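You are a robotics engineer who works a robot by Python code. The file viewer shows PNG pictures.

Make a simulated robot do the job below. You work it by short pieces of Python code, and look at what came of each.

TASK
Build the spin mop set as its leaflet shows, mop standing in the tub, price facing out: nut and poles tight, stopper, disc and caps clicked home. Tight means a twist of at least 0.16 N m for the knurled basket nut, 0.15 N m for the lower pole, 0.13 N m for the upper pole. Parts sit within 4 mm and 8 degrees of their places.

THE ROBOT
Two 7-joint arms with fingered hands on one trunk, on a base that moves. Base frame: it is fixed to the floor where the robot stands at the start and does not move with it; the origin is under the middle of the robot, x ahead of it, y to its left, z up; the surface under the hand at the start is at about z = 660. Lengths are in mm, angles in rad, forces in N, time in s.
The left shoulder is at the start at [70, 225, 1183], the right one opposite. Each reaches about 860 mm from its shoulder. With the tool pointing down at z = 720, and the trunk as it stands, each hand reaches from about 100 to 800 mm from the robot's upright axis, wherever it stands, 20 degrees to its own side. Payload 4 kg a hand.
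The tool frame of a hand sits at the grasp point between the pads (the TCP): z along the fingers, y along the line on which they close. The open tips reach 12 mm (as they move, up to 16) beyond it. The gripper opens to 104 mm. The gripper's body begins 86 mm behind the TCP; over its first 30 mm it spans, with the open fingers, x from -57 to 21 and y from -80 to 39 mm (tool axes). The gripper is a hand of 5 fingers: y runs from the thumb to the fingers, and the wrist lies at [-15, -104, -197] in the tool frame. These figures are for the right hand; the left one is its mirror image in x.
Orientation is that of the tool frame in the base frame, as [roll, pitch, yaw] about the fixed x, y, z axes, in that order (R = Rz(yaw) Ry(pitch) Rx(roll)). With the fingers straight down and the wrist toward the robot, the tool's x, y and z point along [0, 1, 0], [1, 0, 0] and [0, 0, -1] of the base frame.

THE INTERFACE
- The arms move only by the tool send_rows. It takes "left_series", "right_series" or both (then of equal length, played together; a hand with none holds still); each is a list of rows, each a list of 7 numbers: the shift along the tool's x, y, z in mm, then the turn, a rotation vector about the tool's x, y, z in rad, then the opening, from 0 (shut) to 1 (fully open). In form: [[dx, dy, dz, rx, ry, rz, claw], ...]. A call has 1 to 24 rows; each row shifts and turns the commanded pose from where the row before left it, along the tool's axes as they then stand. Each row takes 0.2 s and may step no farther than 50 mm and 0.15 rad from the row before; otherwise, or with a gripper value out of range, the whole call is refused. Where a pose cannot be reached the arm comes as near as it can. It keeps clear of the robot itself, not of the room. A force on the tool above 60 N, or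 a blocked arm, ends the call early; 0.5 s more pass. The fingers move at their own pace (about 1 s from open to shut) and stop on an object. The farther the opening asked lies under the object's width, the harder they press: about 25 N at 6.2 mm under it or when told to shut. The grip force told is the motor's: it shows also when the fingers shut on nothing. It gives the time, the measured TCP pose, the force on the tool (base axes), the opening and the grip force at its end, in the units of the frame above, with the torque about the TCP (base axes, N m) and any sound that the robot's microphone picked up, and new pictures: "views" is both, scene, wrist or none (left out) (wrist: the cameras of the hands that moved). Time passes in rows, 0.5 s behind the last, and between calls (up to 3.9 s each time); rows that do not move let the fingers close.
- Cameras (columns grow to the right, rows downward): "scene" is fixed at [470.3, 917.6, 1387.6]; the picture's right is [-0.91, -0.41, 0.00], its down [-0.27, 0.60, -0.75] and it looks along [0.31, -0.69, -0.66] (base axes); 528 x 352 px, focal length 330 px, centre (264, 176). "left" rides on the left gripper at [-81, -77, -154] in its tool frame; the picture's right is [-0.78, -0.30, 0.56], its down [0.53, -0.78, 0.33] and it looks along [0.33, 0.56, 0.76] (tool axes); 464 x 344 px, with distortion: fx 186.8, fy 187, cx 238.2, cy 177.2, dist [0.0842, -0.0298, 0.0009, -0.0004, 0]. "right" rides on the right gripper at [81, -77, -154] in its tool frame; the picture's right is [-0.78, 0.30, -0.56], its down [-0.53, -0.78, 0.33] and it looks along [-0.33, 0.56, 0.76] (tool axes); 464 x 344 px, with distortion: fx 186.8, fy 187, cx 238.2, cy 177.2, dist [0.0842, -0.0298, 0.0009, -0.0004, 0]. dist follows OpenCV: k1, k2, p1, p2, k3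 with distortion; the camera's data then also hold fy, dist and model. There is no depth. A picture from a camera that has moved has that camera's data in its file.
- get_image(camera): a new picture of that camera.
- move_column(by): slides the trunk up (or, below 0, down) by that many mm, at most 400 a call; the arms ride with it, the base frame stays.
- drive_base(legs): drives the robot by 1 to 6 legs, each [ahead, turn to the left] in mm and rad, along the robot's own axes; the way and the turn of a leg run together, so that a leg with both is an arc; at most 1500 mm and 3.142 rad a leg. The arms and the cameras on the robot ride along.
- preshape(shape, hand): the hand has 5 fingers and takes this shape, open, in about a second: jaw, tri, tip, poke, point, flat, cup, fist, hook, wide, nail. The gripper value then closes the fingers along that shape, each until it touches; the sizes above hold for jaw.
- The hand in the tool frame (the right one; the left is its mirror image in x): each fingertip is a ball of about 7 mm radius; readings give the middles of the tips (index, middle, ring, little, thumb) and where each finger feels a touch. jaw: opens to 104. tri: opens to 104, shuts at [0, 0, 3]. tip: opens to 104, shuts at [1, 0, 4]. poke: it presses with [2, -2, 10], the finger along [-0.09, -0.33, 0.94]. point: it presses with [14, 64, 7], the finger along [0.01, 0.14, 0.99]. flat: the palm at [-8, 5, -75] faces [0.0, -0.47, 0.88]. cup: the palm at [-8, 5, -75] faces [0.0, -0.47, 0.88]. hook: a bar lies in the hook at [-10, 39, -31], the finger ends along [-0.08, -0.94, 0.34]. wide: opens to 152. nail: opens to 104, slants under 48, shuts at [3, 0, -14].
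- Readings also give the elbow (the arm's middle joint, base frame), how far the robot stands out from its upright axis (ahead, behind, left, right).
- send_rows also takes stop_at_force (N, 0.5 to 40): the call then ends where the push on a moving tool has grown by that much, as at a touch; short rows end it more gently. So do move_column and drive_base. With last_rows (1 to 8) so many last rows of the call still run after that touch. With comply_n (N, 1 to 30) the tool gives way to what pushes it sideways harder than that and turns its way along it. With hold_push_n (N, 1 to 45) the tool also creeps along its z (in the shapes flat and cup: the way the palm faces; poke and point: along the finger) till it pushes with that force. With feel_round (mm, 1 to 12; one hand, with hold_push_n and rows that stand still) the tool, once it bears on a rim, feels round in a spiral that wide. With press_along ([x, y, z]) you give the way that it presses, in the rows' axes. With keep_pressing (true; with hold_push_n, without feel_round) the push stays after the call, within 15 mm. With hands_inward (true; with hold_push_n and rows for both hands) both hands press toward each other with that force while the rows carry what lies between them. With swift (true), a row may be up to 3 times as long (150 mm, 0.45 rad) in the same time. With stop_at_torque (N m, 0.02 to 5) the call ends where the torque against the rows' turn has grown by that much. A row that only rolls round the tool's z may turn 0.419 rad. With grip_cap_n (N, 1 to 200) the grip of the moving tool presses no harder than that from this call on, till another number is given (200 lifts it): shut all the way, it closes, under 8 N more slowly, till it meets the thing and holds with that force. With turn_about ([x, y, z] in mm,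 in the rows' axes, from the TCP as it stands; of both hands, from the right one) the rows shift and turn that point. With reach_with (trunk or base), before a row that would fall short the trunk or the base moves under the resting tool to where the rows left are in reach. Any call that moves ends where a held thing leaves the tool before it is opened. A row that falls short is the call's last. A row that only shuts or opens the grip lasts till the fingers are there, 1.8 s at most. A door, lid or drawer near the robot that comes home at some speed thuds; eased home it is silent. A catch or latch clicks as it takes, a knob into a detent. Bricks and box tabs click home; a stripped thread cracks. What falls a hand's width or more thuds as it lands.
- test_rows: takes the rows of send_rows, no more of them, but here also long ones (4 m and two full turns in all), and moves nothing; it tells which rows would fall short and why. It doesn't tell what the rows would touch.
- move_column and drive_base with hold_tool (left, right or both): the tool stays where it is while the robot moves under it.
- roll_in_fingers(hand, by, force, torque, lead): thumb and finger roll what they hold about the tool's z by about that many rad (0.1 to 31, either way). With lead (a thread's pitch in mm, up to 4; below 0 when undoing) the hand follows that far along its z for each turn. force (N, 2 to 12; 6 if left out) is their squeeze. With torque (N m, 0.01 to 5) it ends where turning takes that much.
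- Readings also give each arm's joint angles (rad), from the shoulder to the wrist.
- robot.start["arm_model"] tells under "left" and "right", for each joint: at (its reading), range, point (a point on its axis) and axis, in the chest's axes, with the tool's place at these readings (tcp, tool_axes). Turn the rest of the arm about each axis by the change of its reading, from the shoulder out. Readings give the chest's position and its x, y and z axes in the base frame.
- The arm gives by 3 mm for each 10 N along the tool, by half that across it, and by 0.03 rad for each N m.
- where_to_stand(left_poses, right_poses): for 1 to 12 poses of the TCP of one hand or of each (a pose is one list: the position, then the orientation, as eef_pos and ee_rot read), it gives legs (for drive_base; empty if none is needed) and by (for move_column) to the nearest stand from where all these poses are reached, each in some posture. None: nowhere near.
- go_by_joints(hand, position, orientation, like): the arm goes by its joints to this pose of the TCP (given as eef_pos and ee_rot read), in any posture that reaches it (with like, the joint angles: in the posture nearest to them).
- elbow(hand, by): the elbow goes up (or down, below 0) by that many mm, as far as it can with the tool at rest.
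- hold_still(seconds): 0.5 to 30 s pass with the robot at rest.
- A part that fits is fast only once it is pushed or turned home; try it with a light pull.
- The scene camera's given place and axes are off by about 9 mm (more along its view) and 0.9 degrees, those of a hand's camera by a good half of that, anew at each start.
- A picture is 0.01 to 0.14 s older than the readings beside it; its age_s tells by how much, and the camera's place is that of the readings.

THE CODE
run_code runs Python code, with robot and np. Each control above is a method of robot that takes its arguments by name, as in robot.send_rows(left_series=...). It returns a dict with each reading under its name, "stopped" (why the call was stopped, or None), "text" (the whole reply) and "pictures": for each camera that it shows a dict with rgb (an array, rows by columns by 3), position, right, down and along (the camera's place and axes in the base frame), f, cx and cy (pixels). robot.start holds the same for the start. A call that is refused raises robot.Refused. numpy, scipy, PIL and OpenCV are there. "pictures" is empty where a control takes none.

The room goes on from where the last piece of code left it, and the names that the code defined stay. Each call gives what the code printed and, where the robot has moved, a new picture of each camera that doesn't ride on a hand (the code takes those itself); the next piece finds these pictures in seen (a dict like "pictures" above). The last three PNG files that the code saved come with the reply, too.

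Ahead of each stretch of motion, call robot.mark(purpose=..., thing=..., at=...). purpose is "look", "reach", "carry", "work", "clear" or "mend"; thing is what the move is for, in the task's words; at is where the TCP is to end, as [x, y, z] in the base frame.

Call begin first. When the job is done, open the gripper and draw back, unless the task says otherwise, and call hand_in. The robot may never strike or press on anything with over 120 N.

Request:
begin()

```text
The code runs in /workdir/runs/start0.
time_s: 0.0
left_eef_pos: [487.4, 251.5, 956.0]
left_ee_rot: [-3.141, 0.001, 1.57]
left_contact_force: [-1.2, 0.2, -0.2]
left_wrist_torque: [-0.01, -0.01, -0.03]
left_finger_gap: 103.8
left_grasp_force: 0.0
left_shape: jaw
left_fingertips: [[-5.9, 58.1, 2.8], [10.8, 58.6, 3.9], [28.2, 60.7, 0.4], [42.7, 57.6, -18.6], [0.0, -58.9, 2.7]]
left_joint angles: [0.414, 0.511, -0.141, 2.234, 0.476, -1.866, 0.429]
left_elbow: [206.6, 383.0, 928.0]
right_eef_pos: [494.0, -121.7, 960.5]
right_ee_rot: [3.141, 0.0, 1.571]
right_contact_force: [-0.1, 0.6, -0.1]
right_wrist_torque: [0.0, 0.01, -0.01]
right_finger_gap: 103.7
right_grasp_force: 0.1
right_shape: jaw
right_fingertips: [[6.1, 58.1, 3.8], [-10.6, 59.2, 4.3], [-27.6, 59.2, 0.2], [-43.6, 56.9, -18.5], [-0.1, -58.8, 2.4]]
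right_joint angles: [0.457, -0.07, -0.272, 2.176, -0.129, -2.009, 0.202]
right_elbow: [236.2, -195.6, 896.4]
trunk travel left (down, up): [-678.0, 262.0]
robot x, y, heading: [1.7, 2.8, 0.0]
stands out: [570.0, 270.0, 457.0, 308.0]
chest position: [0.2, -0.2, 1184.0]
chest axes: [[1.0, 0.0, -0.0002], [0.0, 1.0, -0.0001], [0.0002, 0.0001, 1.0]]
at 0 s; pictures: scene
```

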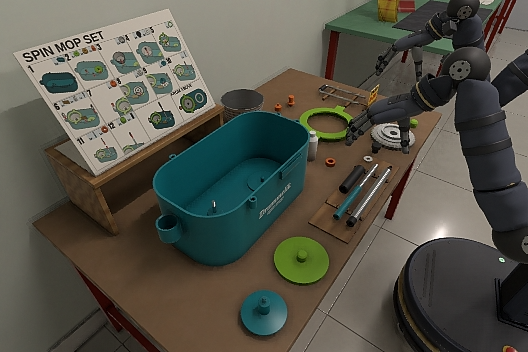

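```python
from PIL import Image
import json
print(robot.start.keys())
print(robot.start['arm_model'])
def save(p, name, scale=3, crop=None):
    im = Image.fromarray(np.asarray(p['rgb']).astype(np.uint8))
    if crop: im = im.crop(crop)
    im = im.resize((im.width*scale, im.height*scale), Image.LANCZOS)
    im.save(name)
P = {}
for c in ['scene','left','right']:
    r = robot.get_image(camera=c)
    P[c] = r['pictures'][c]
    print({k:v for k,v in P[c].items() if k!='rgb'})
    save(P[c], f'{c}0.png', 3)
```

```text
dict_keys(['stopped', 'text', 'time_s', 'left_eef_pos', 'left_ee_rot', 'left_contact_force', 'left_wrist_torque', 'left_finger_gap', 'left_grasp_force', 'left_shape', 'left_fingertips', 'left_joint angles', 'left_elbow', 'right_eef_pos', 'right_ee_rot', 'right_contact_force', 'right_wrist_torque', 'right_finger_gap', 'right_grasp_force', 'right_shape', 'right_fingertips', 'right_joint angles', 'right_elbow', 'trunk travel left (down, up)', 'robot x, y, heading', 'stands out', 'chest position', 'chest axes', 'pictures', 'arm_model'])
{'left': {'at': [0.41399, 0.51156, -0.14207, 2.2342, 0.47665, -1.86523, 0.4297], 'range': [[-1.15192, 2.96706], [-0.40143, 2.56563], [-2.56563, 2.56563], [0.03491, 2.51327], [-2.86234, 2.86234], [-2.00713, 2.00713], [-3.00197, 3.00197]], 'point': [[69.8, 154.9, 0.1], [69.8, 224.9, 0.1], [104.6, 273.4, -78.9], [204.3, 384.0, -256.6], [272.9, 350.6, -190.1], [382.5, 266.6, -30.9], [415.6, 266.6, -74.8]], 'axis': [[0.0, -1.0, -0.0001], [0.9155, 0.0, 0.4024], [-0.3509, -0.4897, 0.7982], [0.0654, -0.8631, -0.5008], [-0.52, 0.3989, -0.7553], [-0.3327, -0.909, -0.2509], [-0.6019, -0.0001, 0.7985]], 'slides': [False, False, False, False, False, False, False], 'tcp': [487.0, 251.6, -228.1], 'tool_axes': [[0.0, 1.0, 0.0002], [1.0, 0.0, 0.0002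], [0.0002, 0.0002, -1.0]]}, 'right': {'at': [0.45693, -0.06912, -0.27262, 2.17677, -0.12846, -2.0094, 0.20159], 'range': [[-1.15192, 2.96706], [-0.40143, 2.56563], [-2.56563, 2.56563], [0.03491, 2.51327], [-2.86234, 2.86234], [-2.00713, 2.00713], [-3.00197, 3.00197]], 'point': [[69.8, -155.1, 0.1], [69.8, -225.1, 0.1], [113.4, -218.3, -88.6], [232.2, -196.9, -286.5], [294.1, -174.7, -209.6], [389.6, -136.5, -25.6], [422.7, -136.5, -69.5]], 'axis': [[0.0, -1.0, -0.0001], [-0.8973, 0.0, -0.4414], [0.4403, 0.0692, -0.8952], [0.2709, -0.9608, 0.059], [0.4528, 0.1813, 0.873], [0.1599, -0.9798, 0.1205], [0.6019, 0.0, -0.7986]], 'slides': [False, False, False, False, False, False, False], 'tcp': [494.1, -121.5, -222.8], 'tool_axes': [[0.0, 1.0, 0.0], [1.0, 0.0, 0.0001], [0.0001, 0.0, -1.0]]}}
{'position': array([ 470.3,  917.6, 1387.6]), 'right': array([-0.9127, -0.4087,  0.    ]), 'down': array([-0.2696,  0.6021, -0.7515]), 'along': array([ 0.3071, -0.6859, -0.6597]), 'f': 330.0, 'cx': 264.0, 'cy': 176.0, 'age_s': 0.076}
{'position': array([ 408.6,  171.5, 1109.4]), 'right': array([-0.2964, -0.7767, -0.5558]), 'down': array([-0.7769,  0.5345, -0.3328]), 'along': array([ 0.5556,  0.3332, -0.7618]), 'f': 186.8, 'cx': 238.2, 'cy': 177.2, 'fy': 187.0, 'dist': array([ 0.0842, -0.0298,  0.0009, -0.0004,  0.    ]), 'model': 'radial', 'age_s': 0.032}
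{'position': array([ 417.2,  -40.8, 1113.8]), 'right': array([ 0.2964, -0.7754,  0.5574]), 'down': array([-0.7774, -0.535 , -0.3309]), 'along': array([ 0.5548, -0.3353, -0.7614]), 'f': 186.8, 'cx': 238.2, 'cy': 177.2, 'fy': 187.0, 'dist': array([ 0.0842, -0.0298,  0.0009, -0.0004,  0.    ]), 'model': 'radial', 'age_s': 0.03}
at 0 s; pictures: scene0.png, left0.png, right0.png
```

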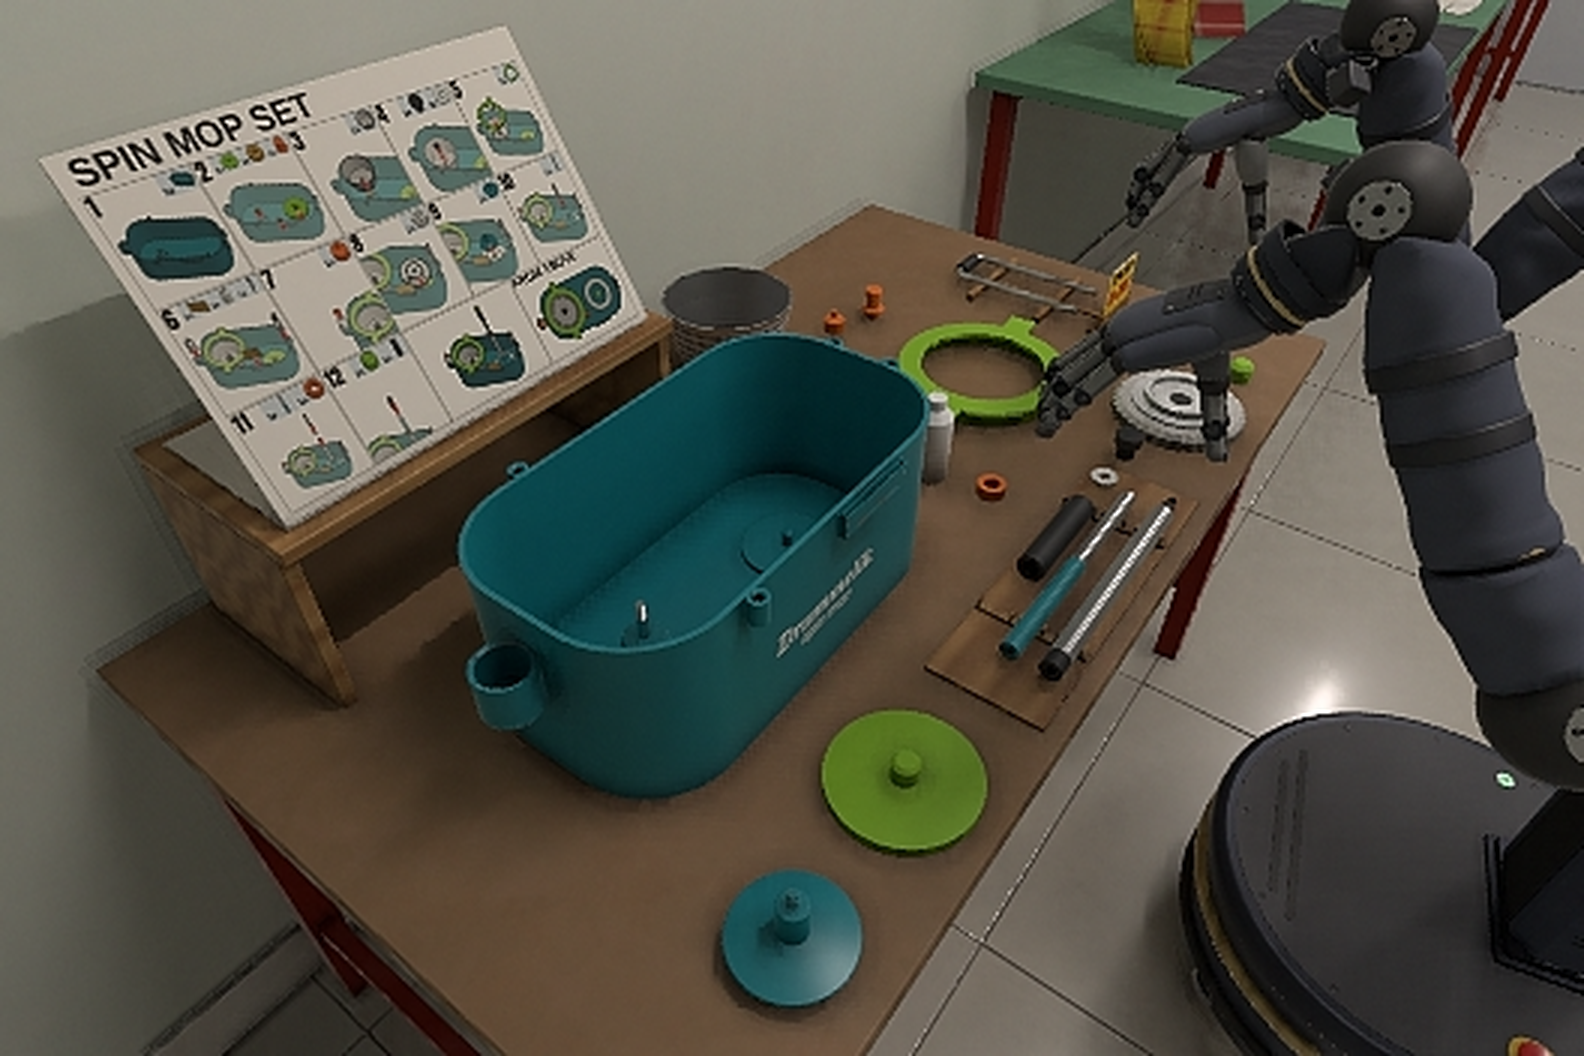

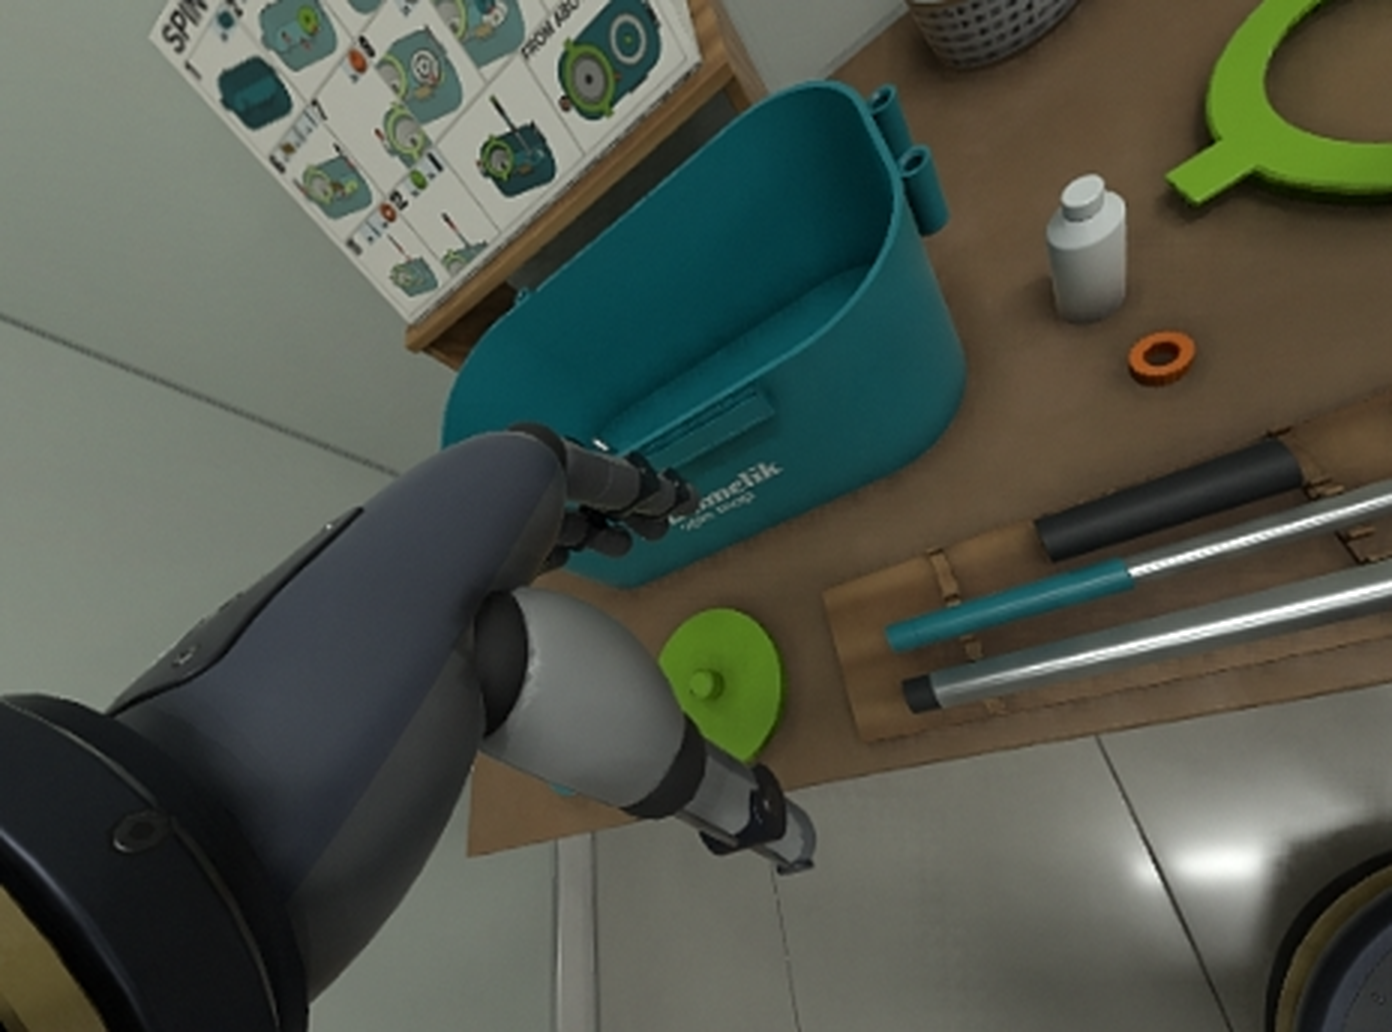

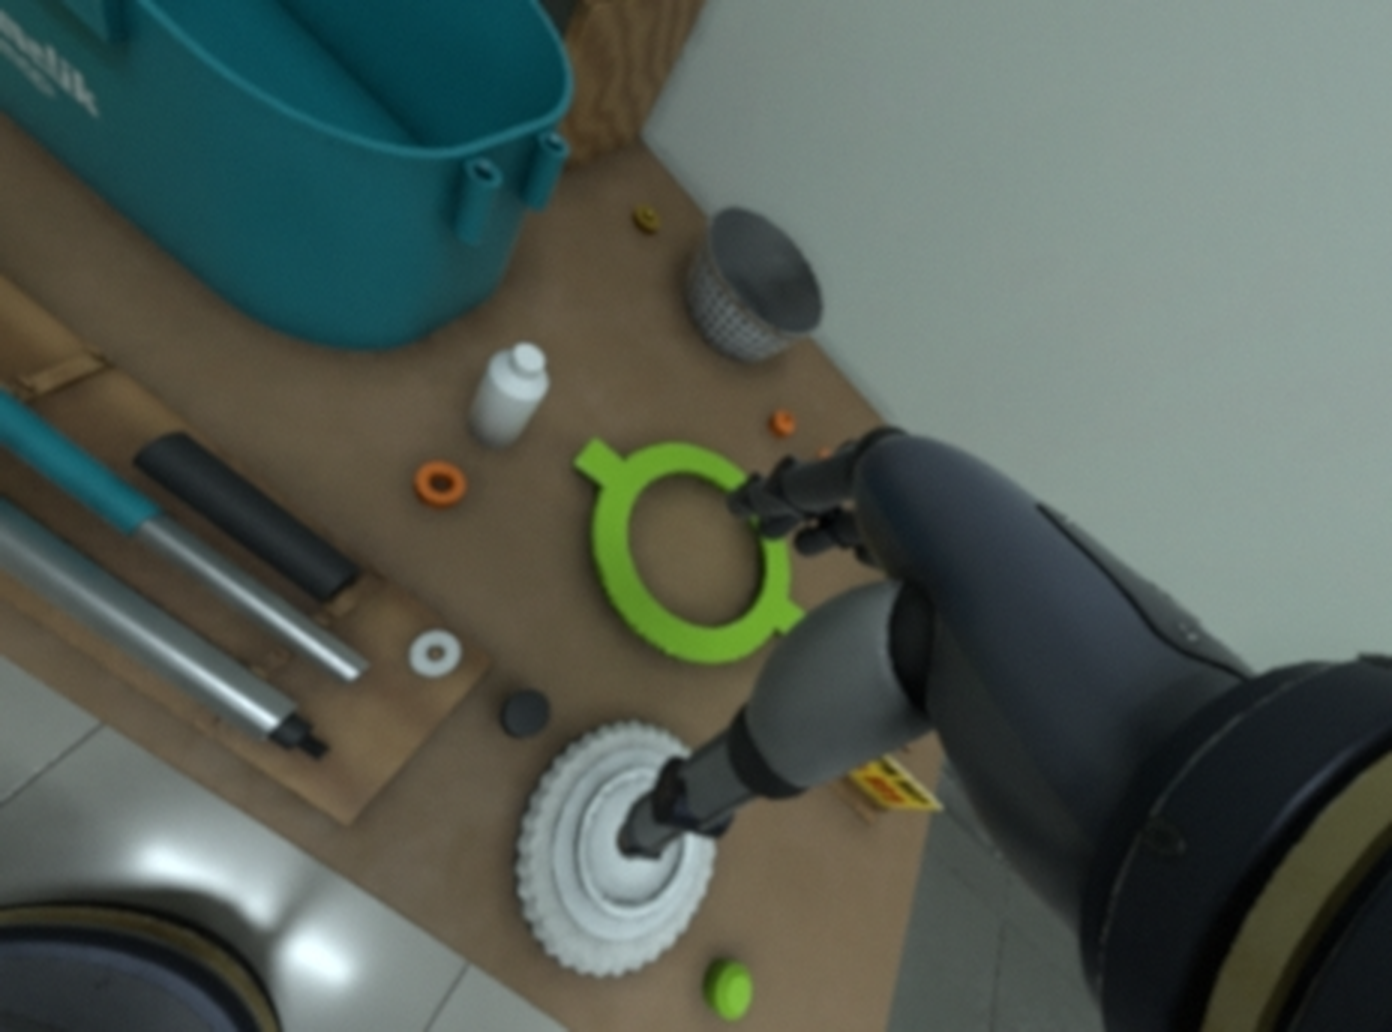

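```python
import cv2
def avg(cam, n=8):
    acc=None
    for i in range(n):
        p = robot.get_image(camera=cam)['pictures'][cam]
        a = np.asarray(p['rgb']).astype(float)
        acc = a if acc is None else acc+a
    q = dict(p); q['rgb'] = acc/n
    return q
S0 = avg('scene',10)
src = np.float32([[40,158],[506,27],[646,320],[287,527]])/3
dst = np.float32([[0,0],[1500,0],[1500,1100],[0,1100]])
H = cv2.getPerspectiveTransform(src-0.33,dst)
w = cv2.warpPerspective(S0['rgb'].astype(np.float32), H, (1500,1100), flags=cv2.INTER_LANCZOS4)
Image.fromarray(np.clip(w*1.25,0,255).astype(np.uint8)).save('leaf.png')
save(S0,'s_crop.png',7,(210,50,450,260))
```

```text
at 0 s; pictures: leaf.png, s_crop.png
```

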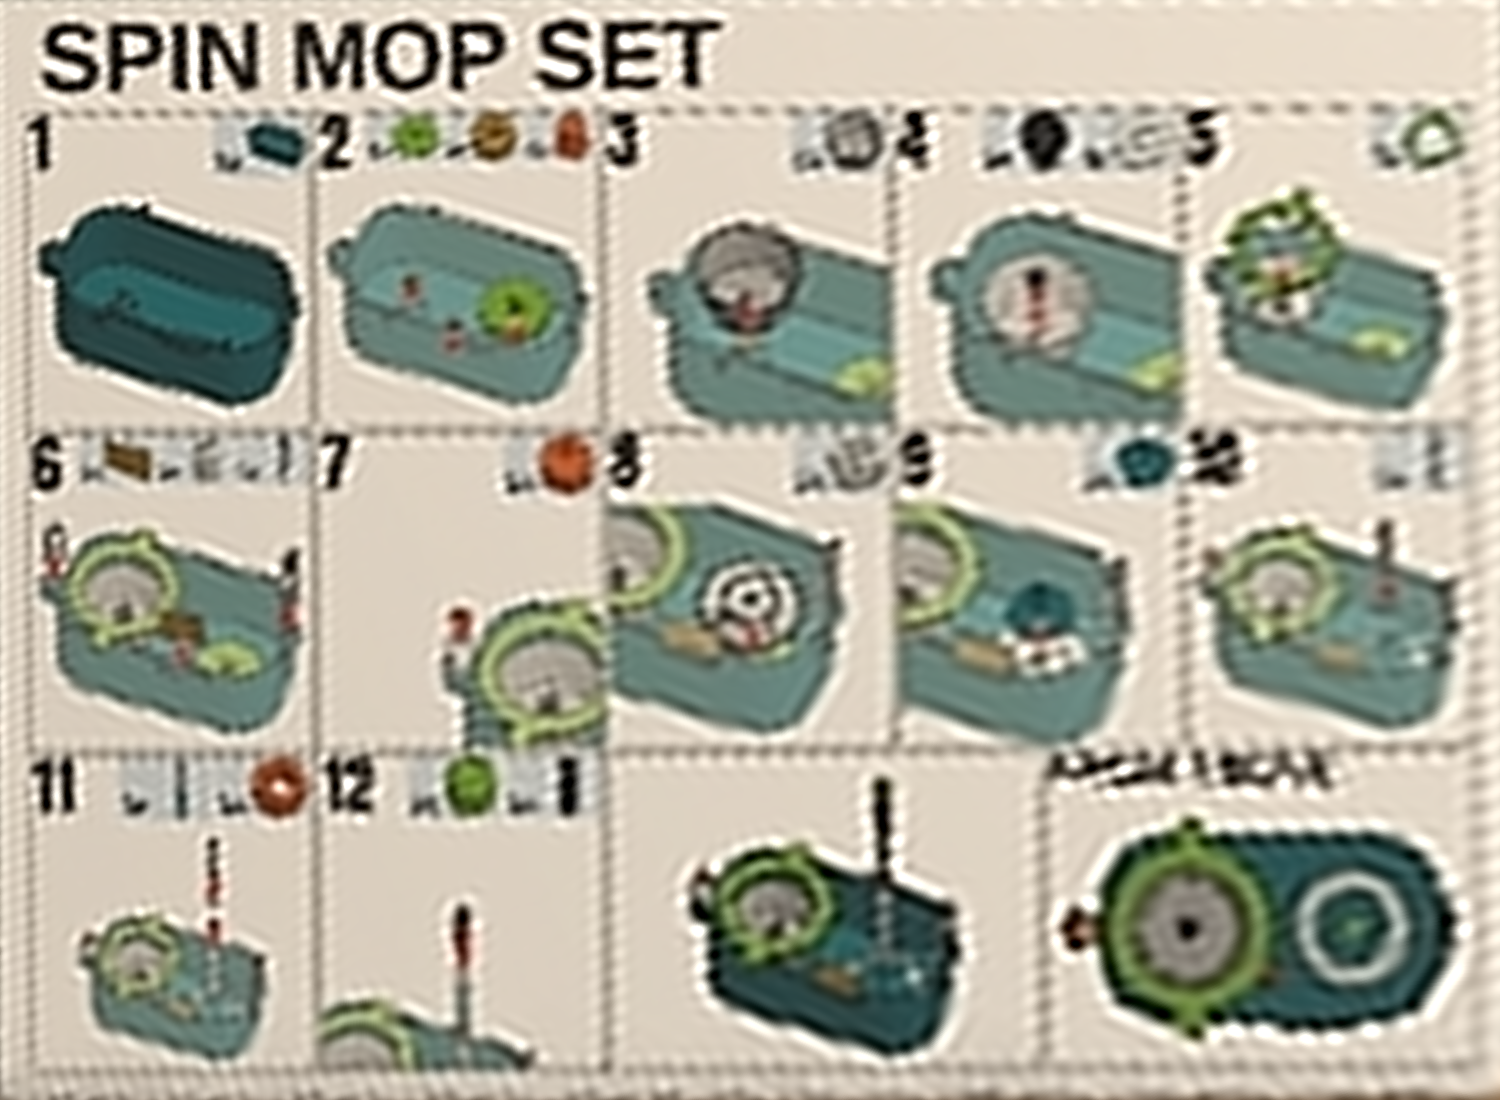

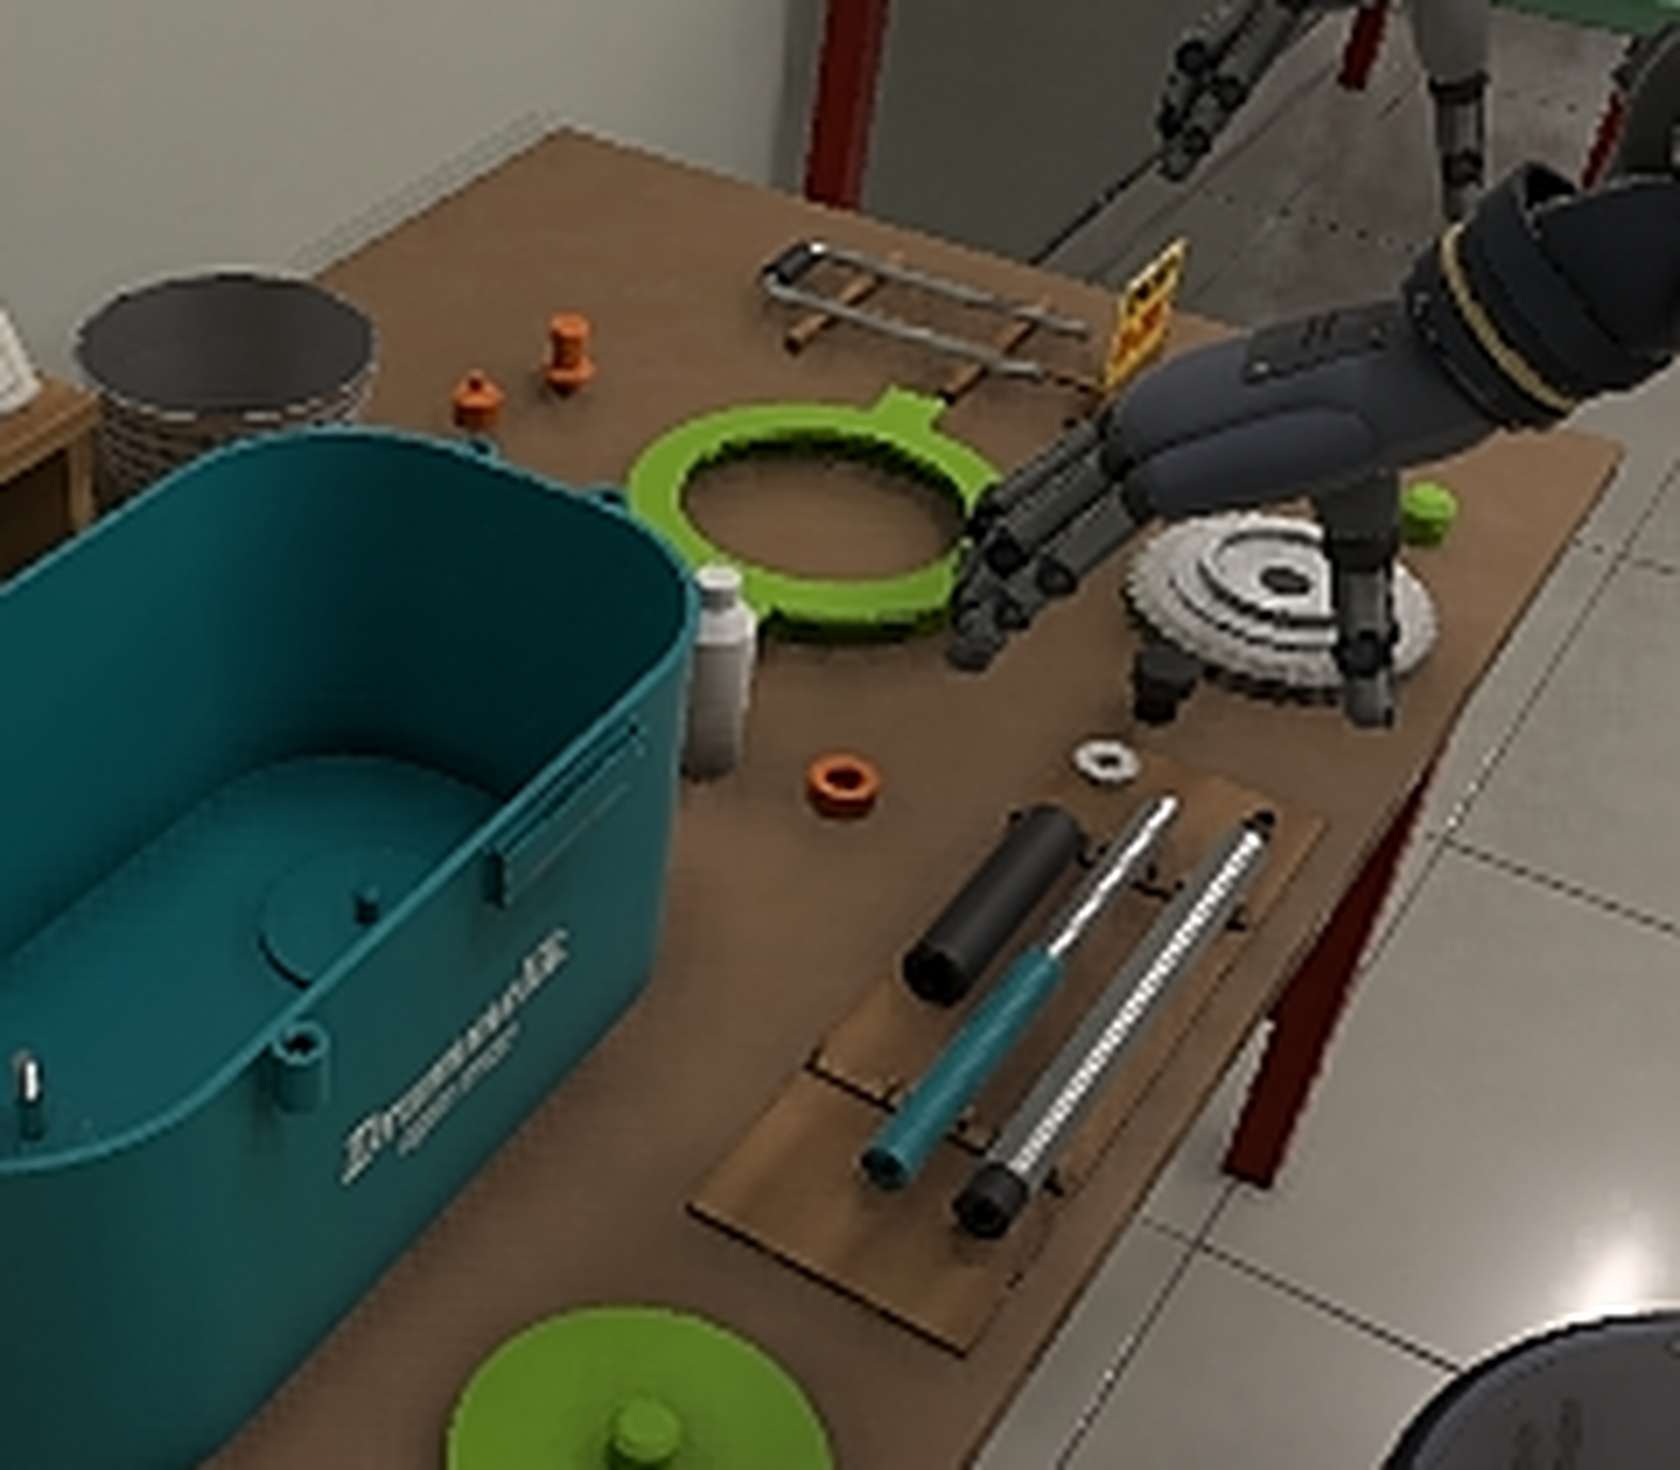

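```python
from scipy.spatial.transform import Rotation as Rot
np.set_printoptions(precision=1, suppress=True, linewidth=160)
L0 = avg('left',8); R0 = avg('right',8)
def K_of(p):
    return np.array([[p['f'],0,p['cx']],[0,p.get('fy',p['f']),p['cy']],[0,0,1.]])
def Rc(p): return np.array([p['right'],p['down'],p['along']],float)
def ray(p,u,v):
    d = p.get('dist',None)
    if d is not None:
        xy = cv2.undistortPointsIter(np.array([[[u,v]]],float),K_of(p),np.array(d,float),None,None,(cv2.TERM_CRITERIA_COUNT|cv2.TERM_CRITERIA_EPS,50,1e-9))[0,0]
    else:
        xy = [(u-p['cx'])/p['f'],(v-p['cy'])/p['f']]
    w = Rc(p).T@np.array([xy[0],xy[1],1.])
    return np.array(p['position'],float), w/np.linalg.norm(w)
def onz(p,u,v,z):
    o,d = ray(p,u,v); return o+d*(z-o[2])/d[2]
def proj(p,X):
    X = np.atleast_2d(np.array(X,float))
    c = (X-np.array(p['position']))@Rc(p).T
    d = np.array(p.get('dist',np.zeros(5)),float)
    uv,_ = cv2.projectPoints(c,np.zeros(3),np.zeros(3),K_of(p),d)
    return uv[:,0,:]
def tri(*obs):
    A=np.zeros((3,3)); b=np.zeros(3); rs=[]
    for p,u,v in obs:
        o,d=ray(p,u,v); M=np.eye(3)-np.outer(d,d); A+=M; b+=M@o; rs.append((o,M))
    X=np.linalg.solve(A,b)
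    return X, np.array([np.linalg.norm(M@(X-o)) for o,M in rs])
def px(x,y,s=3,c=(0,0)): return (c[0]+x/s-0.5, c[1]+y/s-0.5)
print('leaf TL', tri((S0,*px(40,158)),(L0,*px(150,37))))
print('leaf BL', tri((S0,*px(287,527)),(L0,*px(413,320))))
print('leaf BR', tri((S0,*px(646,320)),(L0,*px(700,62))))
print('orange ring', tri((S0,*px(990,482)),(L0,*px(1162,353)),(R0,*px(441,483))))
print('bottle top', tri((S0,*px(937,398)),(L0,*px(1083,190)),(R0,*px(528,357))))
print('sock1', tri((L0,*px(914,162)),(R0,*px(484,173))))
print('sock2', tri((L0,*px(882,97)),(R0,*px(555,146))))
print('green disc knob', tri((S0,*px(906,762)),(L0,*px(702,684))))
print('washer', tri((S0,*px(1103,476)),(R0,*px(435,653))))
print('nut', tri((S0,*px(1128,436)),(R0,*px(525,713))))
print('green cap', tri((S0,*px(1243,365)),(R0,*px(735,992))))
print('orange cap', tri((S0,*px(834,313)),(R0,*px(786,423))))
print('brass', onz(R0,*px(648,218),668))
print('shaft tip', tri((S0,*px(641,603)),(L0,*px(595,440))))
print('board corner', tri((S0,*px(926,668)),(L0,*px(824,592))), tri((S0,*px(1043,728)),(L0,*px(862,742))),tri((S0,*px(1198,503)),(R0,*px(350,822))))
for n,(x,y) in dict(t1=(98,668),t2=(872,205),t3=(1325,343),t4=(862,1055)).items(): print(n,onz(S0,*px(x,y),660))
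```

```text
leaf TL (array([1215. ,  511.5, 1133.9]), array([1.4, 1.4]))
leaf BL (array([1081.6,  540. ,  872.4]), array([3.2, 3.2]))
leaf BR (array([990.7, 135.2, 871.6]), array([4.2, 4.2]))
orange ring (array([633.5,  -1.4, 668.9]), array([3.2, 5.8, 2.9]))
bottle top (array([708.6,  -2.9, 766. ]), array([4.4, 7.3, 3.6]))
sock1 (array([753.6,  70.7, 835.1]), array([5.1, 5.1]))
sock2 (array([823.9,  56.2, 836.6]), array([6.7, 6.7]))
green disc knob (array([588. , 421.9, 686.4]), array([0.2, 0.2]))
washer (array([514.8, -67.4, 667.7]), array([2.3, 2.3]))
nut (array([ 501.5, -140.8,  680.9]), array([2.3, 2.3]))
green cap (array([ 391.8, -385.2,  670.6]), array([5.3, 5.3]))
orange cap (array([ 936.4, -269.1,  679.9]), array([3.3, 3.3]))
brass [1070.8   -5.8  668. ]
shaft tip (array([844.4, 412.8, 764.8]), array([1.7, 1.7]))
board corner (array([613.3, 291.4, 659.7]), array([3., 3.])) (array([492.6, 316.5, 659. ]), array([1.6, 1.6])) (array([407.5, -81.7, 652.3]), array([4.6, 4.6]))
t1 [1336.5  618.4  660. ]
t2 [1039.  -694.1  660. ]
t3 [ 284.8 -513.   660. ]
t4 [539.6 646.4 660. ]
at 0 s; pictures: none, as the robot has not moved
```

```python
save(S0,'s_rob.png',4,(300,0,528,352))
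save(S0,'s_tub.png',7,(140,95,335,280))
for z in (200,250,300,350):
    print(z,[onz(S0,*px(x,y),z) for x,y in [(1490,838),(1497,958),(1190,860),(1350,715),(1240,1000)]])
print('leg', onz(S0,*px(1165,657),0), onz(S0,*px(355,990),0))
print(robot.where_to_stand(right_poses=[[1071,-6,668,np.pi,0,1.57-0.216],[844,413,700,np.pi,0,1.57+1.0]],left_poses=[[588,422,686,np.pi,0,1.57],[800,200,700,np.pi,0,0.2]]))
```

```text
200 [array([ -86.4, -126.4,  200. ]), array([-82.1,  54.6, 200. ]), array([276.7,  71.7, 200. ]), array([  89.8, -273.4,  200. ]), array([198.6, 235.4, 200. ])]
250 [array([-63. , -82.5, 250. ]), array([-58.9,  91. , 250. ]), array([284.8, 107.3, 250. ]), array([ 105.8, -223.3,  250. ]), array([210. , 264.2, 250. ])]
300 [array([-39.5, -38.5, 300. ]), array([-35.6, 127.3, 300. ]), array([293. , 142.9, 300. ]), array([ 121.9, -173.1,  300. ]), array([221.4, 292.9, 300. ])]
350 [array([-16.1,   5.4, 350. ]), array([-12.3, 163.6, 350. ]), array([301.1, 178.5, 350. ]), array([ 137.9, -123. ,  350. ]), array([232.9, 321.6, 350. ])]
leg [ 341.7 -479.6    0. ] [1275.9  608.5    0. ]
{'stopped': None, 'text': 'legs: [[0.0, 0.197], [382.4, 0.0], [0.0, 0.326]]\nby: -100.0', 'legs': [[0.0, 0.197], [382.4, 0.0], [0.0, 0.326]], 'by': -100.0, 'pictures': {}}
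at 0 s; pictures: scene, s_rob.png, s_tub.png
```

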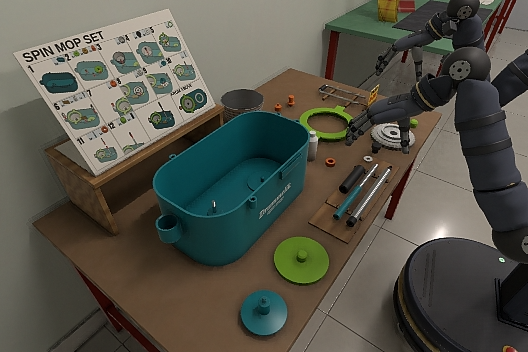

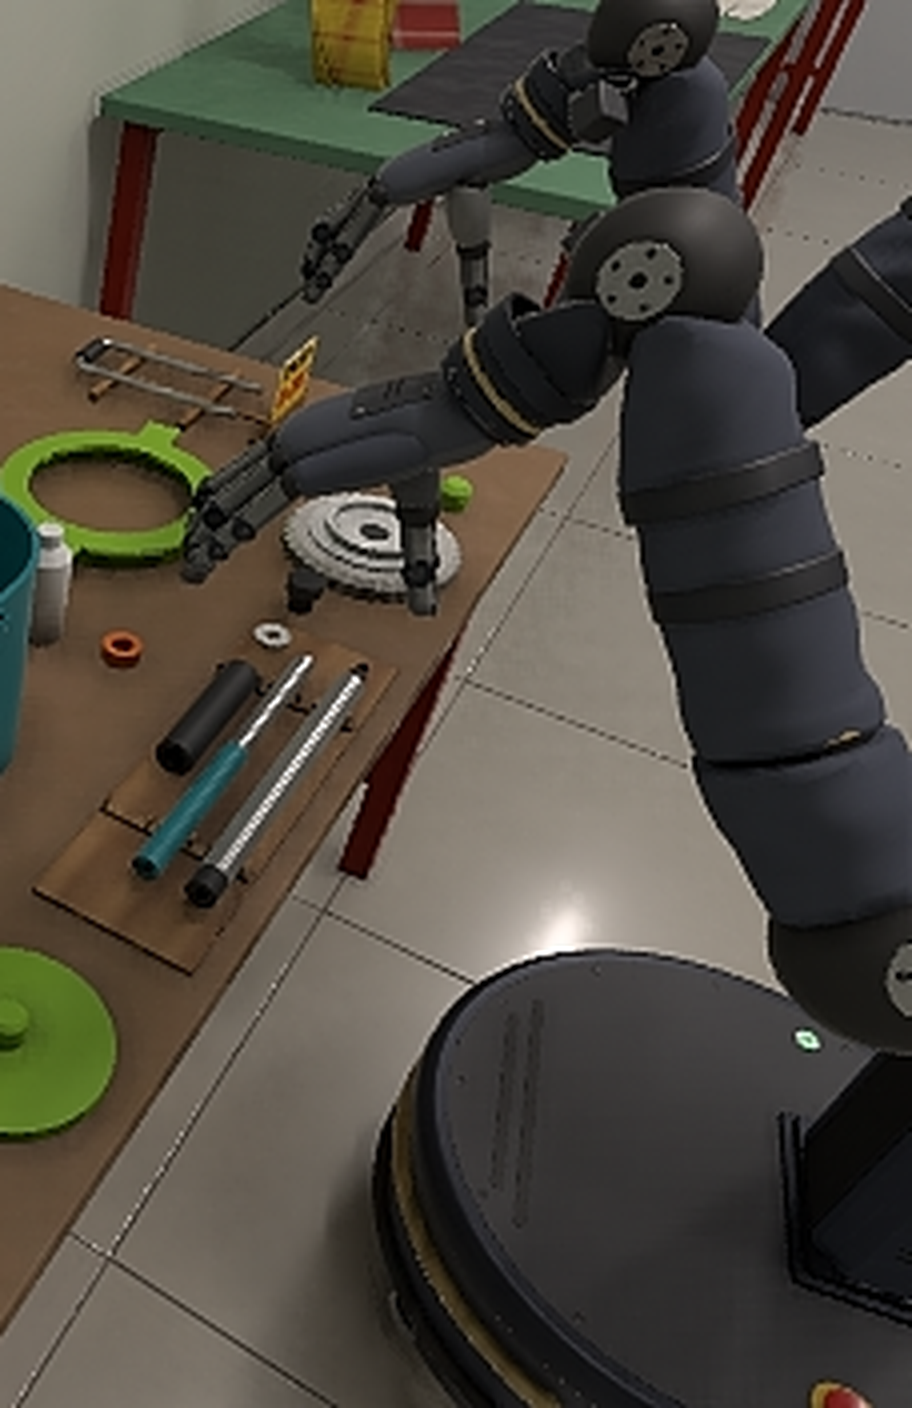

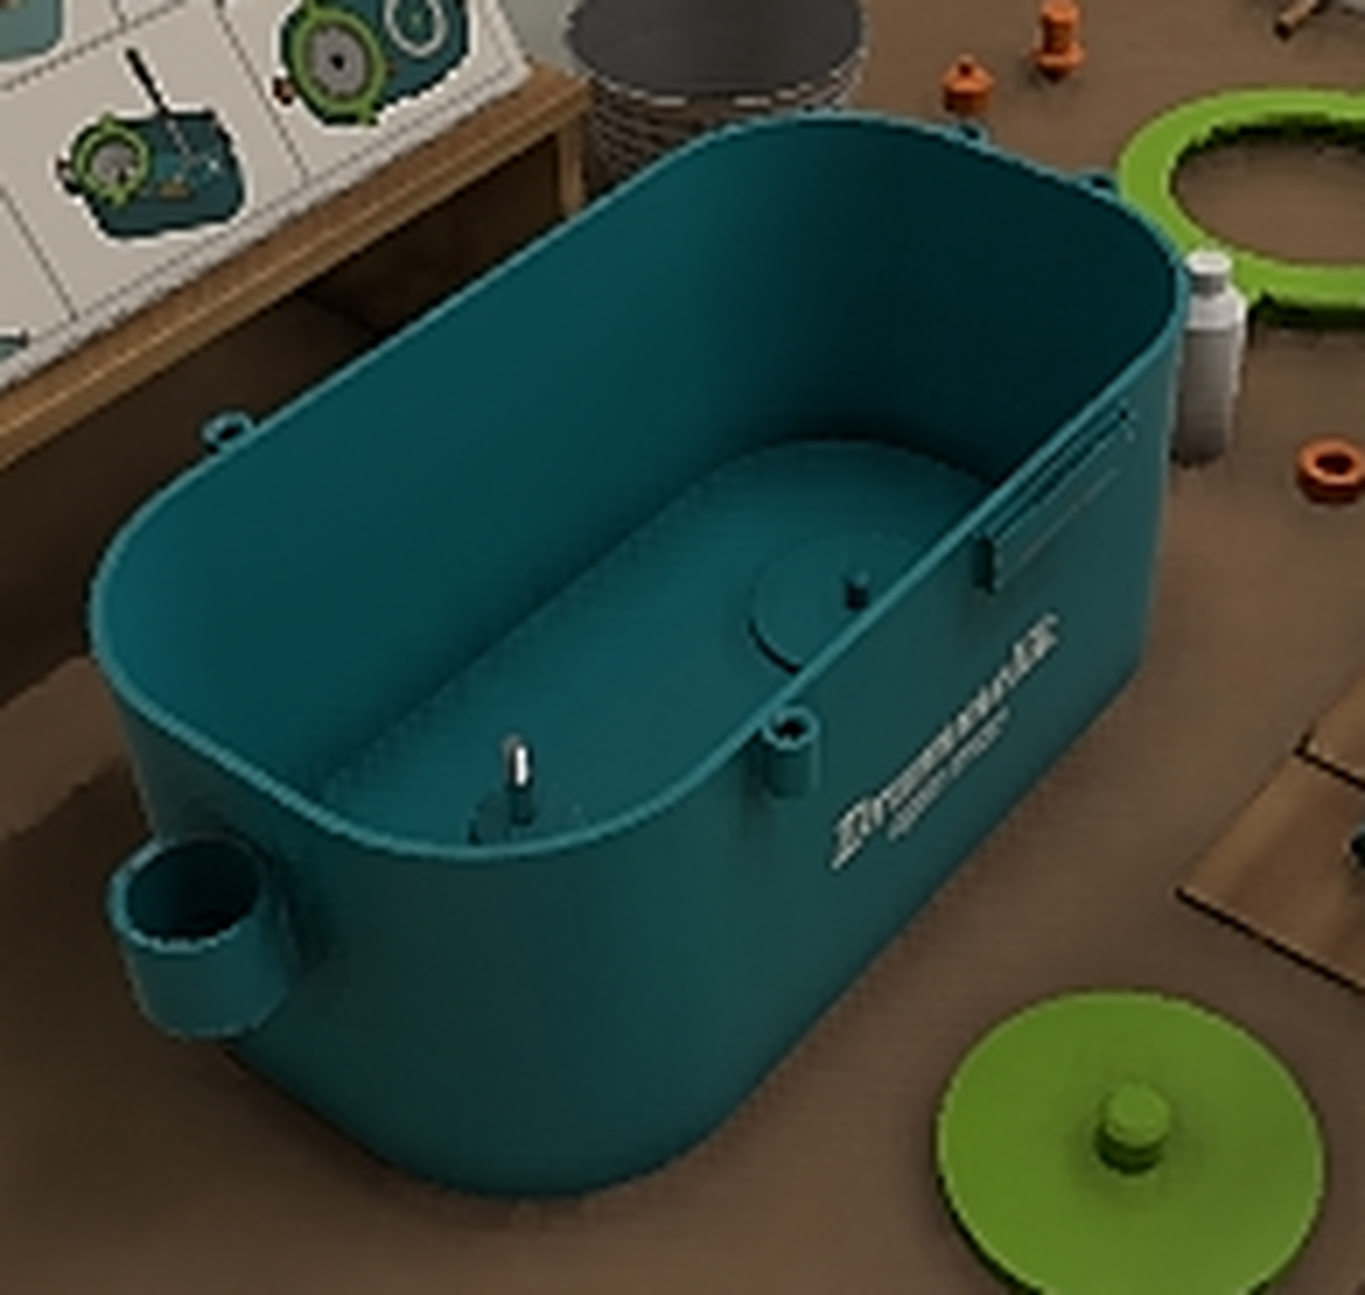

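```python
from scipy.optimize import least_squares
from scipy.spatial.transform import Slerp
AM = robot.start['arm_model']
def fk(h,q):
    m=AM[h]; R=np.eye(3); t=np.zeros(3); pts=[]
    for i in range(7):
        a=np.array(m['axis'][i]); a=a/np.linalg.norm(a); p=np.array(m['point'][i])
        pts.append(R@p+t)
        Ri=Rot.from_rotvec(a*(q[i]-m['at'][i])).as_matrix()
        t=R@(p-Ri@p)+t; R=R@Ri
    return R@np.array(m['tcp'])+t, R@np.array(m['tool_axes']).T, np.array(pts)
def Rz(a): return Rot.from_euler('z',a).as_matrix()
def ik(h,p,R,stand,q0=None,wq=2.0):
    # stand = (x,y,heading,chest z)
    Rb=Rz(stand[2]); pb=np.array([stand[0],stand[1],stand[3]])
    pl=Rb.T@(np.array(p,float)-pb); Rl=Rb.T@R
    rg=np.array(AM[h]['range']); lo=rg[:,0]+0.02; hi=rg[:,1]-0.02
    q0=np.clip(np.array(AM[h]['at'] if q0 is None else q0,float),lo+1e-3,hi-1e-3)
    def f(q):
        a,B,_=fk(h,q)
        return np.r_[a-pl,300*Rot.from_matrix(B@Rl.T).as_rotvec(),wq*(q-q0)]
    s=least_squares(f,q0,bounds=(lo,hi),max_nfev=60)
    a,B,pts=fk(h,s.x)
    return s.x, np.linalg.norm(s.fun[:6]), (Rb@pts.T).T+pb
def Rdown(a):
    # fingers down, tool y (wrist -> fingers) along heading a
    return np.array([[-np.sin(a),np.cos(a),0],[np.cos(a),np.sin(a),0],[0,0,-1.]]).T if False else np.column_stack([[-np.sin(a),np.cos(a),0],[np.cos(a),np.sin(a),0],[0,0,-1.]])
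ST = dict(robot.start)
def upd(r):
    for k,v in r.items():
        if k not in('pictures',): ST[k]=v
    return r
def pose(h):
    return np.array(ST[h+'_eef_pos'],float), Rot.from_euler('xyz',ST[h+'_ee_rot']).as_matrix()
def stand():
    c=ST['chest position']; ax=ST['chest axes'][0]
    return (c[0],c[1],np.arctan2(ax[1],ax[0]),c[2])
print(pose('left'), Rdown(0))
r=robot.get_image(camera='left'); print(r.keys()); print(r['text'])
TH=-np.deg2rad(12.4)
def uw(p): return (Rz(-TH)@np.array(p,float))
for n,(x,y,z) in dict(teal=(792,938,665),green=(905,780,666),mop=(1181,397,685),ring=(985,368,680),stopper=(874,314,662),ocap=(834,330,662),basket=(727,295,760),card=(1118,305,690),hand1=(965,268,680),hand2=(1096,290,680),holder=(500,667,810),sockF=(759,597,838),sockB=(517,468,838),pin=(788,537,690)).items():
    X=onz(S0,*px(x,y),z); print(n,X,uw(X))
```

```text
(array([487.4, 251.5, 956. ]), array([[ 0.,  1., -0.],
       [ 1., -0., -0.],
       [-0., -0., -1.]])) [[-0.  1.  0.]
 [ 1.  0.  0.]
 [ 0.  0. -1.]]
dict_keys(['stopped', 'text', 'taken', 'pictures'])
taken
teal [617.3 592.1 665. ] [475.7 710.8 665. ]
green [585.9 425.5 666. ] [480.8 541.4 666. ]
mop [ 452.6 -246.6  685. ] [ 495.  -143.7  685. ]
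ring [ 700.2 -219.6  680. ] [731.1 -64.1 680. ]
stopper [ 896.7 -325.9  662. ] [ 945.8 -125.7  662. ]
ocap [ 933.  -258.7  662. ] [966.8 -52.3 662. ]
basket [1033.5 -126.1  760. ] [1036.5   98.8  760. ]
card [ 568.8 -446.   690. ] [ 651.3 -313.5  690. ]
hand1 [ 808.2 -487.4  680. ] [ 894.  -302.5  680. ]
hand2 [ 608.7 -498.6  680. ] [ 701.5 -356.2  680. ]
holder [878.7 553.9 810. ] [739.3 729.7 810. ]
sockF [718.1 430.1 838. ] [609.  574.3 838. ]
sockB [989.2 371.5 838. ] [886.3 575.2 838. ]
pin [795.4 205.7 690. ] [732.7 371.7 690. ]
at 0 s; pictures: none, as the robot has not moved
```

```python
CAM={'left':dict(t=np.array([-81,-77,-154.]),R=None),'right':dict(t=np.array([81,-77,-154.]),R=None)}
for h,p in (('left',L0),('right',R0)):
    a,B=pose(h); CAM[h]['R']=Rc(p)@B; CAM[h]['t0']=B.T@(p['position']-a); CAM[h]['p']={k:v for k,v in p.items() if k!='rgb'}
    print(h,CAM[h]['t0'],np.round(CAM[h]['R'],4).tolist())
def vcam(h,a,B):
    p=dict(CAM[h]['p']); M=CAM[h]['R']@B.T
    p['position']=a+B@CAM[h]['t0']; p['right'],p['down'],p['along']=M
    return p
maskL=np.zeros((344,464),np.uint8)
cv2.fillPoly(maskL,[np.int32(np.array([[0,680],[110,690],[440,440],[530,415],[640,450],[705,490],[690,540],[620,570],[690,690],[790,770],[825,850],[790,880],[690,850],[490,760],[420,900],[310,1032],[0,1032]])/3)],1)
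dL=cv2.distanceTransform(1-maskL,cv2.DIST_L2,3)
TL=np.array([1215,511.5,1134.]);BL=np.array([1081.6,540,872.]);BR=np.array([991,135,872.])
eu=(BR-BL); ev=(TL-BL); nl=np.cross(eu,ev); nl/=np.linalg.norm(nl); print(nl)
G=np.array([BL+eu*a+ev*b for a in np.linspace(0.02,0.98,7) for b in np.linspace(0.03,0.9,5)])
STAND=(365,124,0.33,1184)
HP=np.array([[0,-60,10],[0,66,10],[-20,66,10],[50,66,-10],[20,40,-90],[15,-104,-197],[-81,-77,-154]],float)
def score(x,ret=False):
    a=x[:3]; B=Rdown(x[3])@Rot.from_euler('xy',x[4:6]).as_matrix()
    c=vcam('left',a,B)
    if ((G-c['position'])@c['along']).min()<50: return 1e3
    uv=proj(c,G); e1=proj(c,G+eu/415)-uv; e2=proj(c,G+ev/295)-uv
    sv=np.array([np.linalg.svd(np.array([i,j]))[1][1] for i,j in zip(e1,e2)])
    out=np.maximum(0,np.c_[3-uv,uv-[460,340]]).sum()
    ii=np.clip(uv.round().astype(int),0,[463,343]); occ=np.maximum(0,3-dL[ii[:,1],ii[:,0]]).sum()
    dist=((a+HP@B.T)-BL)@nl
    s=-(sv.mean()+sv.min())+0.02*out+0.1*occ+0.02*max(0,60-dist.min())+0.02*max(0,900-(a+HP@B.T)[:,2].min())+0.1*(x[4]**2+x[5]**2)+0.03*(x[3]-0.33)**2
    if ret: return sv.min(),sv.mean(),out,occ,dist.min(),B
    return s
from scipy.optimize import differential_evolution
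res=differential_evolution(score,[(750,1050),(200,650),(900,1200),(-1.2,1.6),(-1.2,1.2),(-1.2,1.2)],seed=1,maxiter=60,popsize=15,tol=1e-4,polish=False)
print(np.round(res.x,2).tolist(),score(res.x,True))
print(ik('left',res.x[:3],score(res.x,True)[-1],STAND))
```

```text
left [ -80.2  -78.8 -153.3] [[-0.7764, -0.2955, 0.5568], [0.5342, -0.7771, 0.3327], [0.3344, 0.5558, 0.7611]]
right [  80.9  -76.7 -153.3] [[-0.7755, 0.2966, -0.5572], [-0.5348, -0.7777, 0.3304], [-0.3354, 0.5543, 0.7617]]
[-0.9  0.2  0.5]
[1043.79, 497.15, 1157.63, -0.85, -0.37, 0.56] (np.float64(0.4994759562605733), np.float64(0.5855636168209549), np.float64(0.0), np.float32(0.0), np.float64(119.48252426030626), array([[ 0.6,  0.5,  0.6],
       [ 0.6, -0.8,  0.1],
       [ 0.5,  0.3, -0.8]]))
(array([ 1.3,  0.2, -0.1,  1. ,  1. , -1.4, -1.2]), np.float64(0.09278142863215609), array([[ 380.8,  293.2, 1184.1],
       [ 358.2,  359.4, 1184.1],
       [ 441.7,  403.9, 1155.2],
       [ 643.5,  507.2, 1106.3],
       [ 727.5,  536.3, 1154.6],
       [ 883.5,  581.5, 1288.9],
       [ 926. ,  556.5, 1264.5]]))
at 0 s; pictures: none, as the robot has not moved
```

```python
np.set_printoptions(precision=2, suppress=True, linewidth=170)
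G=np.array([BL+eu*a+ev*b for a in np.linspace(0.05,0.45,5) for b in np.linspace(0.03,0.9,6)])
for seed in (1,2,3):
    res=differential_evolution(score,[(800,1100),(200,700),(900,1200),(-0.8,1.8),(-1.0,1.0),(-1.0,1.0)],seed=seed,maxiter=50,popsize=12,tol=1e-4,polish=False)
    s=score(res.x,True)
    print(res.x,np.array(s[:5]))
    q,e,pts=ik('left',res.x[:3],s[-1],STAND); print(q,e,pts[3],pts[5])
```

```text
[1029.17  558.54  977.48    0.1    -0.59   -0.47] [ 0.66  0.84  0.    0.   61.55]
[ 0.73  0.2  -0.04  1.26  0.74 -0.82 -0.02] 0.051810226345015135 [555.02 495.63 956.11] [ 827.07  599.35 1064.32]
[1039.23  556.88  995.27    0.09   -0.6    -0.49] [ 0.66  0.83  0.    0.   61.33]
[ 0.78  0.19 -0.04  1.23  0.75 -0.83 -0.02] 0.053567520859901595 [566.82 495.5  966.77] [ 836.57  600.53 1079.38]
[1037.95  568.11  988.04    0.03   -0.61   -0.49] [ 0.67  0.82  0.    0.   60.43]
[ 0.8   0.18  0.02  1.15  0.85 -0.86 -0.19] 0.06338201238306852 [571.56 497.1  972.46] [ 837.69  623.26 1071.13]
at 0 s; pictures: none, as the robot has not moved
```

```python
LOG=[]
def snap(cam,n=4):
    p=avg(cam,n)
    if cam!='scene':
        p['tcp'],p['Rt']=pose(cam)
    p['cam']=cam; p['t']=ST['time_s']; LOG.append(p); p['id']=len(LOG)-1
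    return p
for c,p in (('scene',S0),('left',L0),('right',R0)):
    p['cam']=c; p['t']=0
    if c!='scene': p['tcp'],p['Rt']=pose(c)
    LOG.append(p); p['id']=len(LOG)-1
robot.mark(purpose='reach',thing='working stand at the table, before the tub',at=[610,475,956])
r=upd(robot.drive_base(legs=[[0,0.33],[240,0]]))
print(r['text'])
S1=snap('scene');L1=snap('left');R1=snap('right')
save(S1,'a.png');save(L1,'b.png');save(R1,'c.png')
```

```text
time_s: 3.2
left_eef_pos: [608.4, 473.2, 954.2]
left_ee_rot: [-3.141, 0.001, 1.898]
left_contact_force: [1.0, -0.1, 0.1]
left_wrist_torque: [-0.01, 0.01, -0.02]
left_finger_gap: 103.8
left_grasp_force: 0.0
left_shape: jaw
left_fingertips: [[-5.9, 58.1, 2.8], [10.8, 58.6, 3.9], [28.2, 60.7, 0.4], [42.7, 57.6, -18.6], [0.0, -58.9, 2.7]]
left_joint angles: [0.414, 0.511, -0.143, 2.234, 0.476, -1.866, 0.431]
left_elbow: [297.1, 508.8, 925.9]
right_eef_pos: [735.8, 121.5, 959.6]
right_ee_rot: [-3.138, -0.001, 1.899]
right_contact_force: [-0.5, 0.1, -0.5]
right_wrist_torque: [0.0, 0.02, -0.01]
right_finger_gap: 103.7
right_grasp_force: 0.0
right_shape: jaw
right_fingertips: [[6.1, 58.1, 3.8], [-10.6, 59.2, 4.3], [-27.6, 59.2, 0.2], [-43.6, 56.9, -18.5], [-0.1, -58.8, 2.4]]
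right_joint angles: [0.457, -0.07, -0.272, 2.176, -0.129, -2.009, 0.201]
right_elbow: [511.8, -31.8, 896.8]
trunk travel left (down, up): [-678.0, 262.0]
robot x, y, heading: [229.0, 78.5, 0.326]
stands out: [571.0, 270.0, 457.0, 308.0]
chest position: [228.1, 78.6, 1183.6]
chest axes: [[0.9466, 0.3226, -0.0012], [-0.3226, 0.9466, -0.0001], [0.0011, 0.0005, 1.0]]
at 3 s; pictures: scene, a.png, b.png, c.png
```

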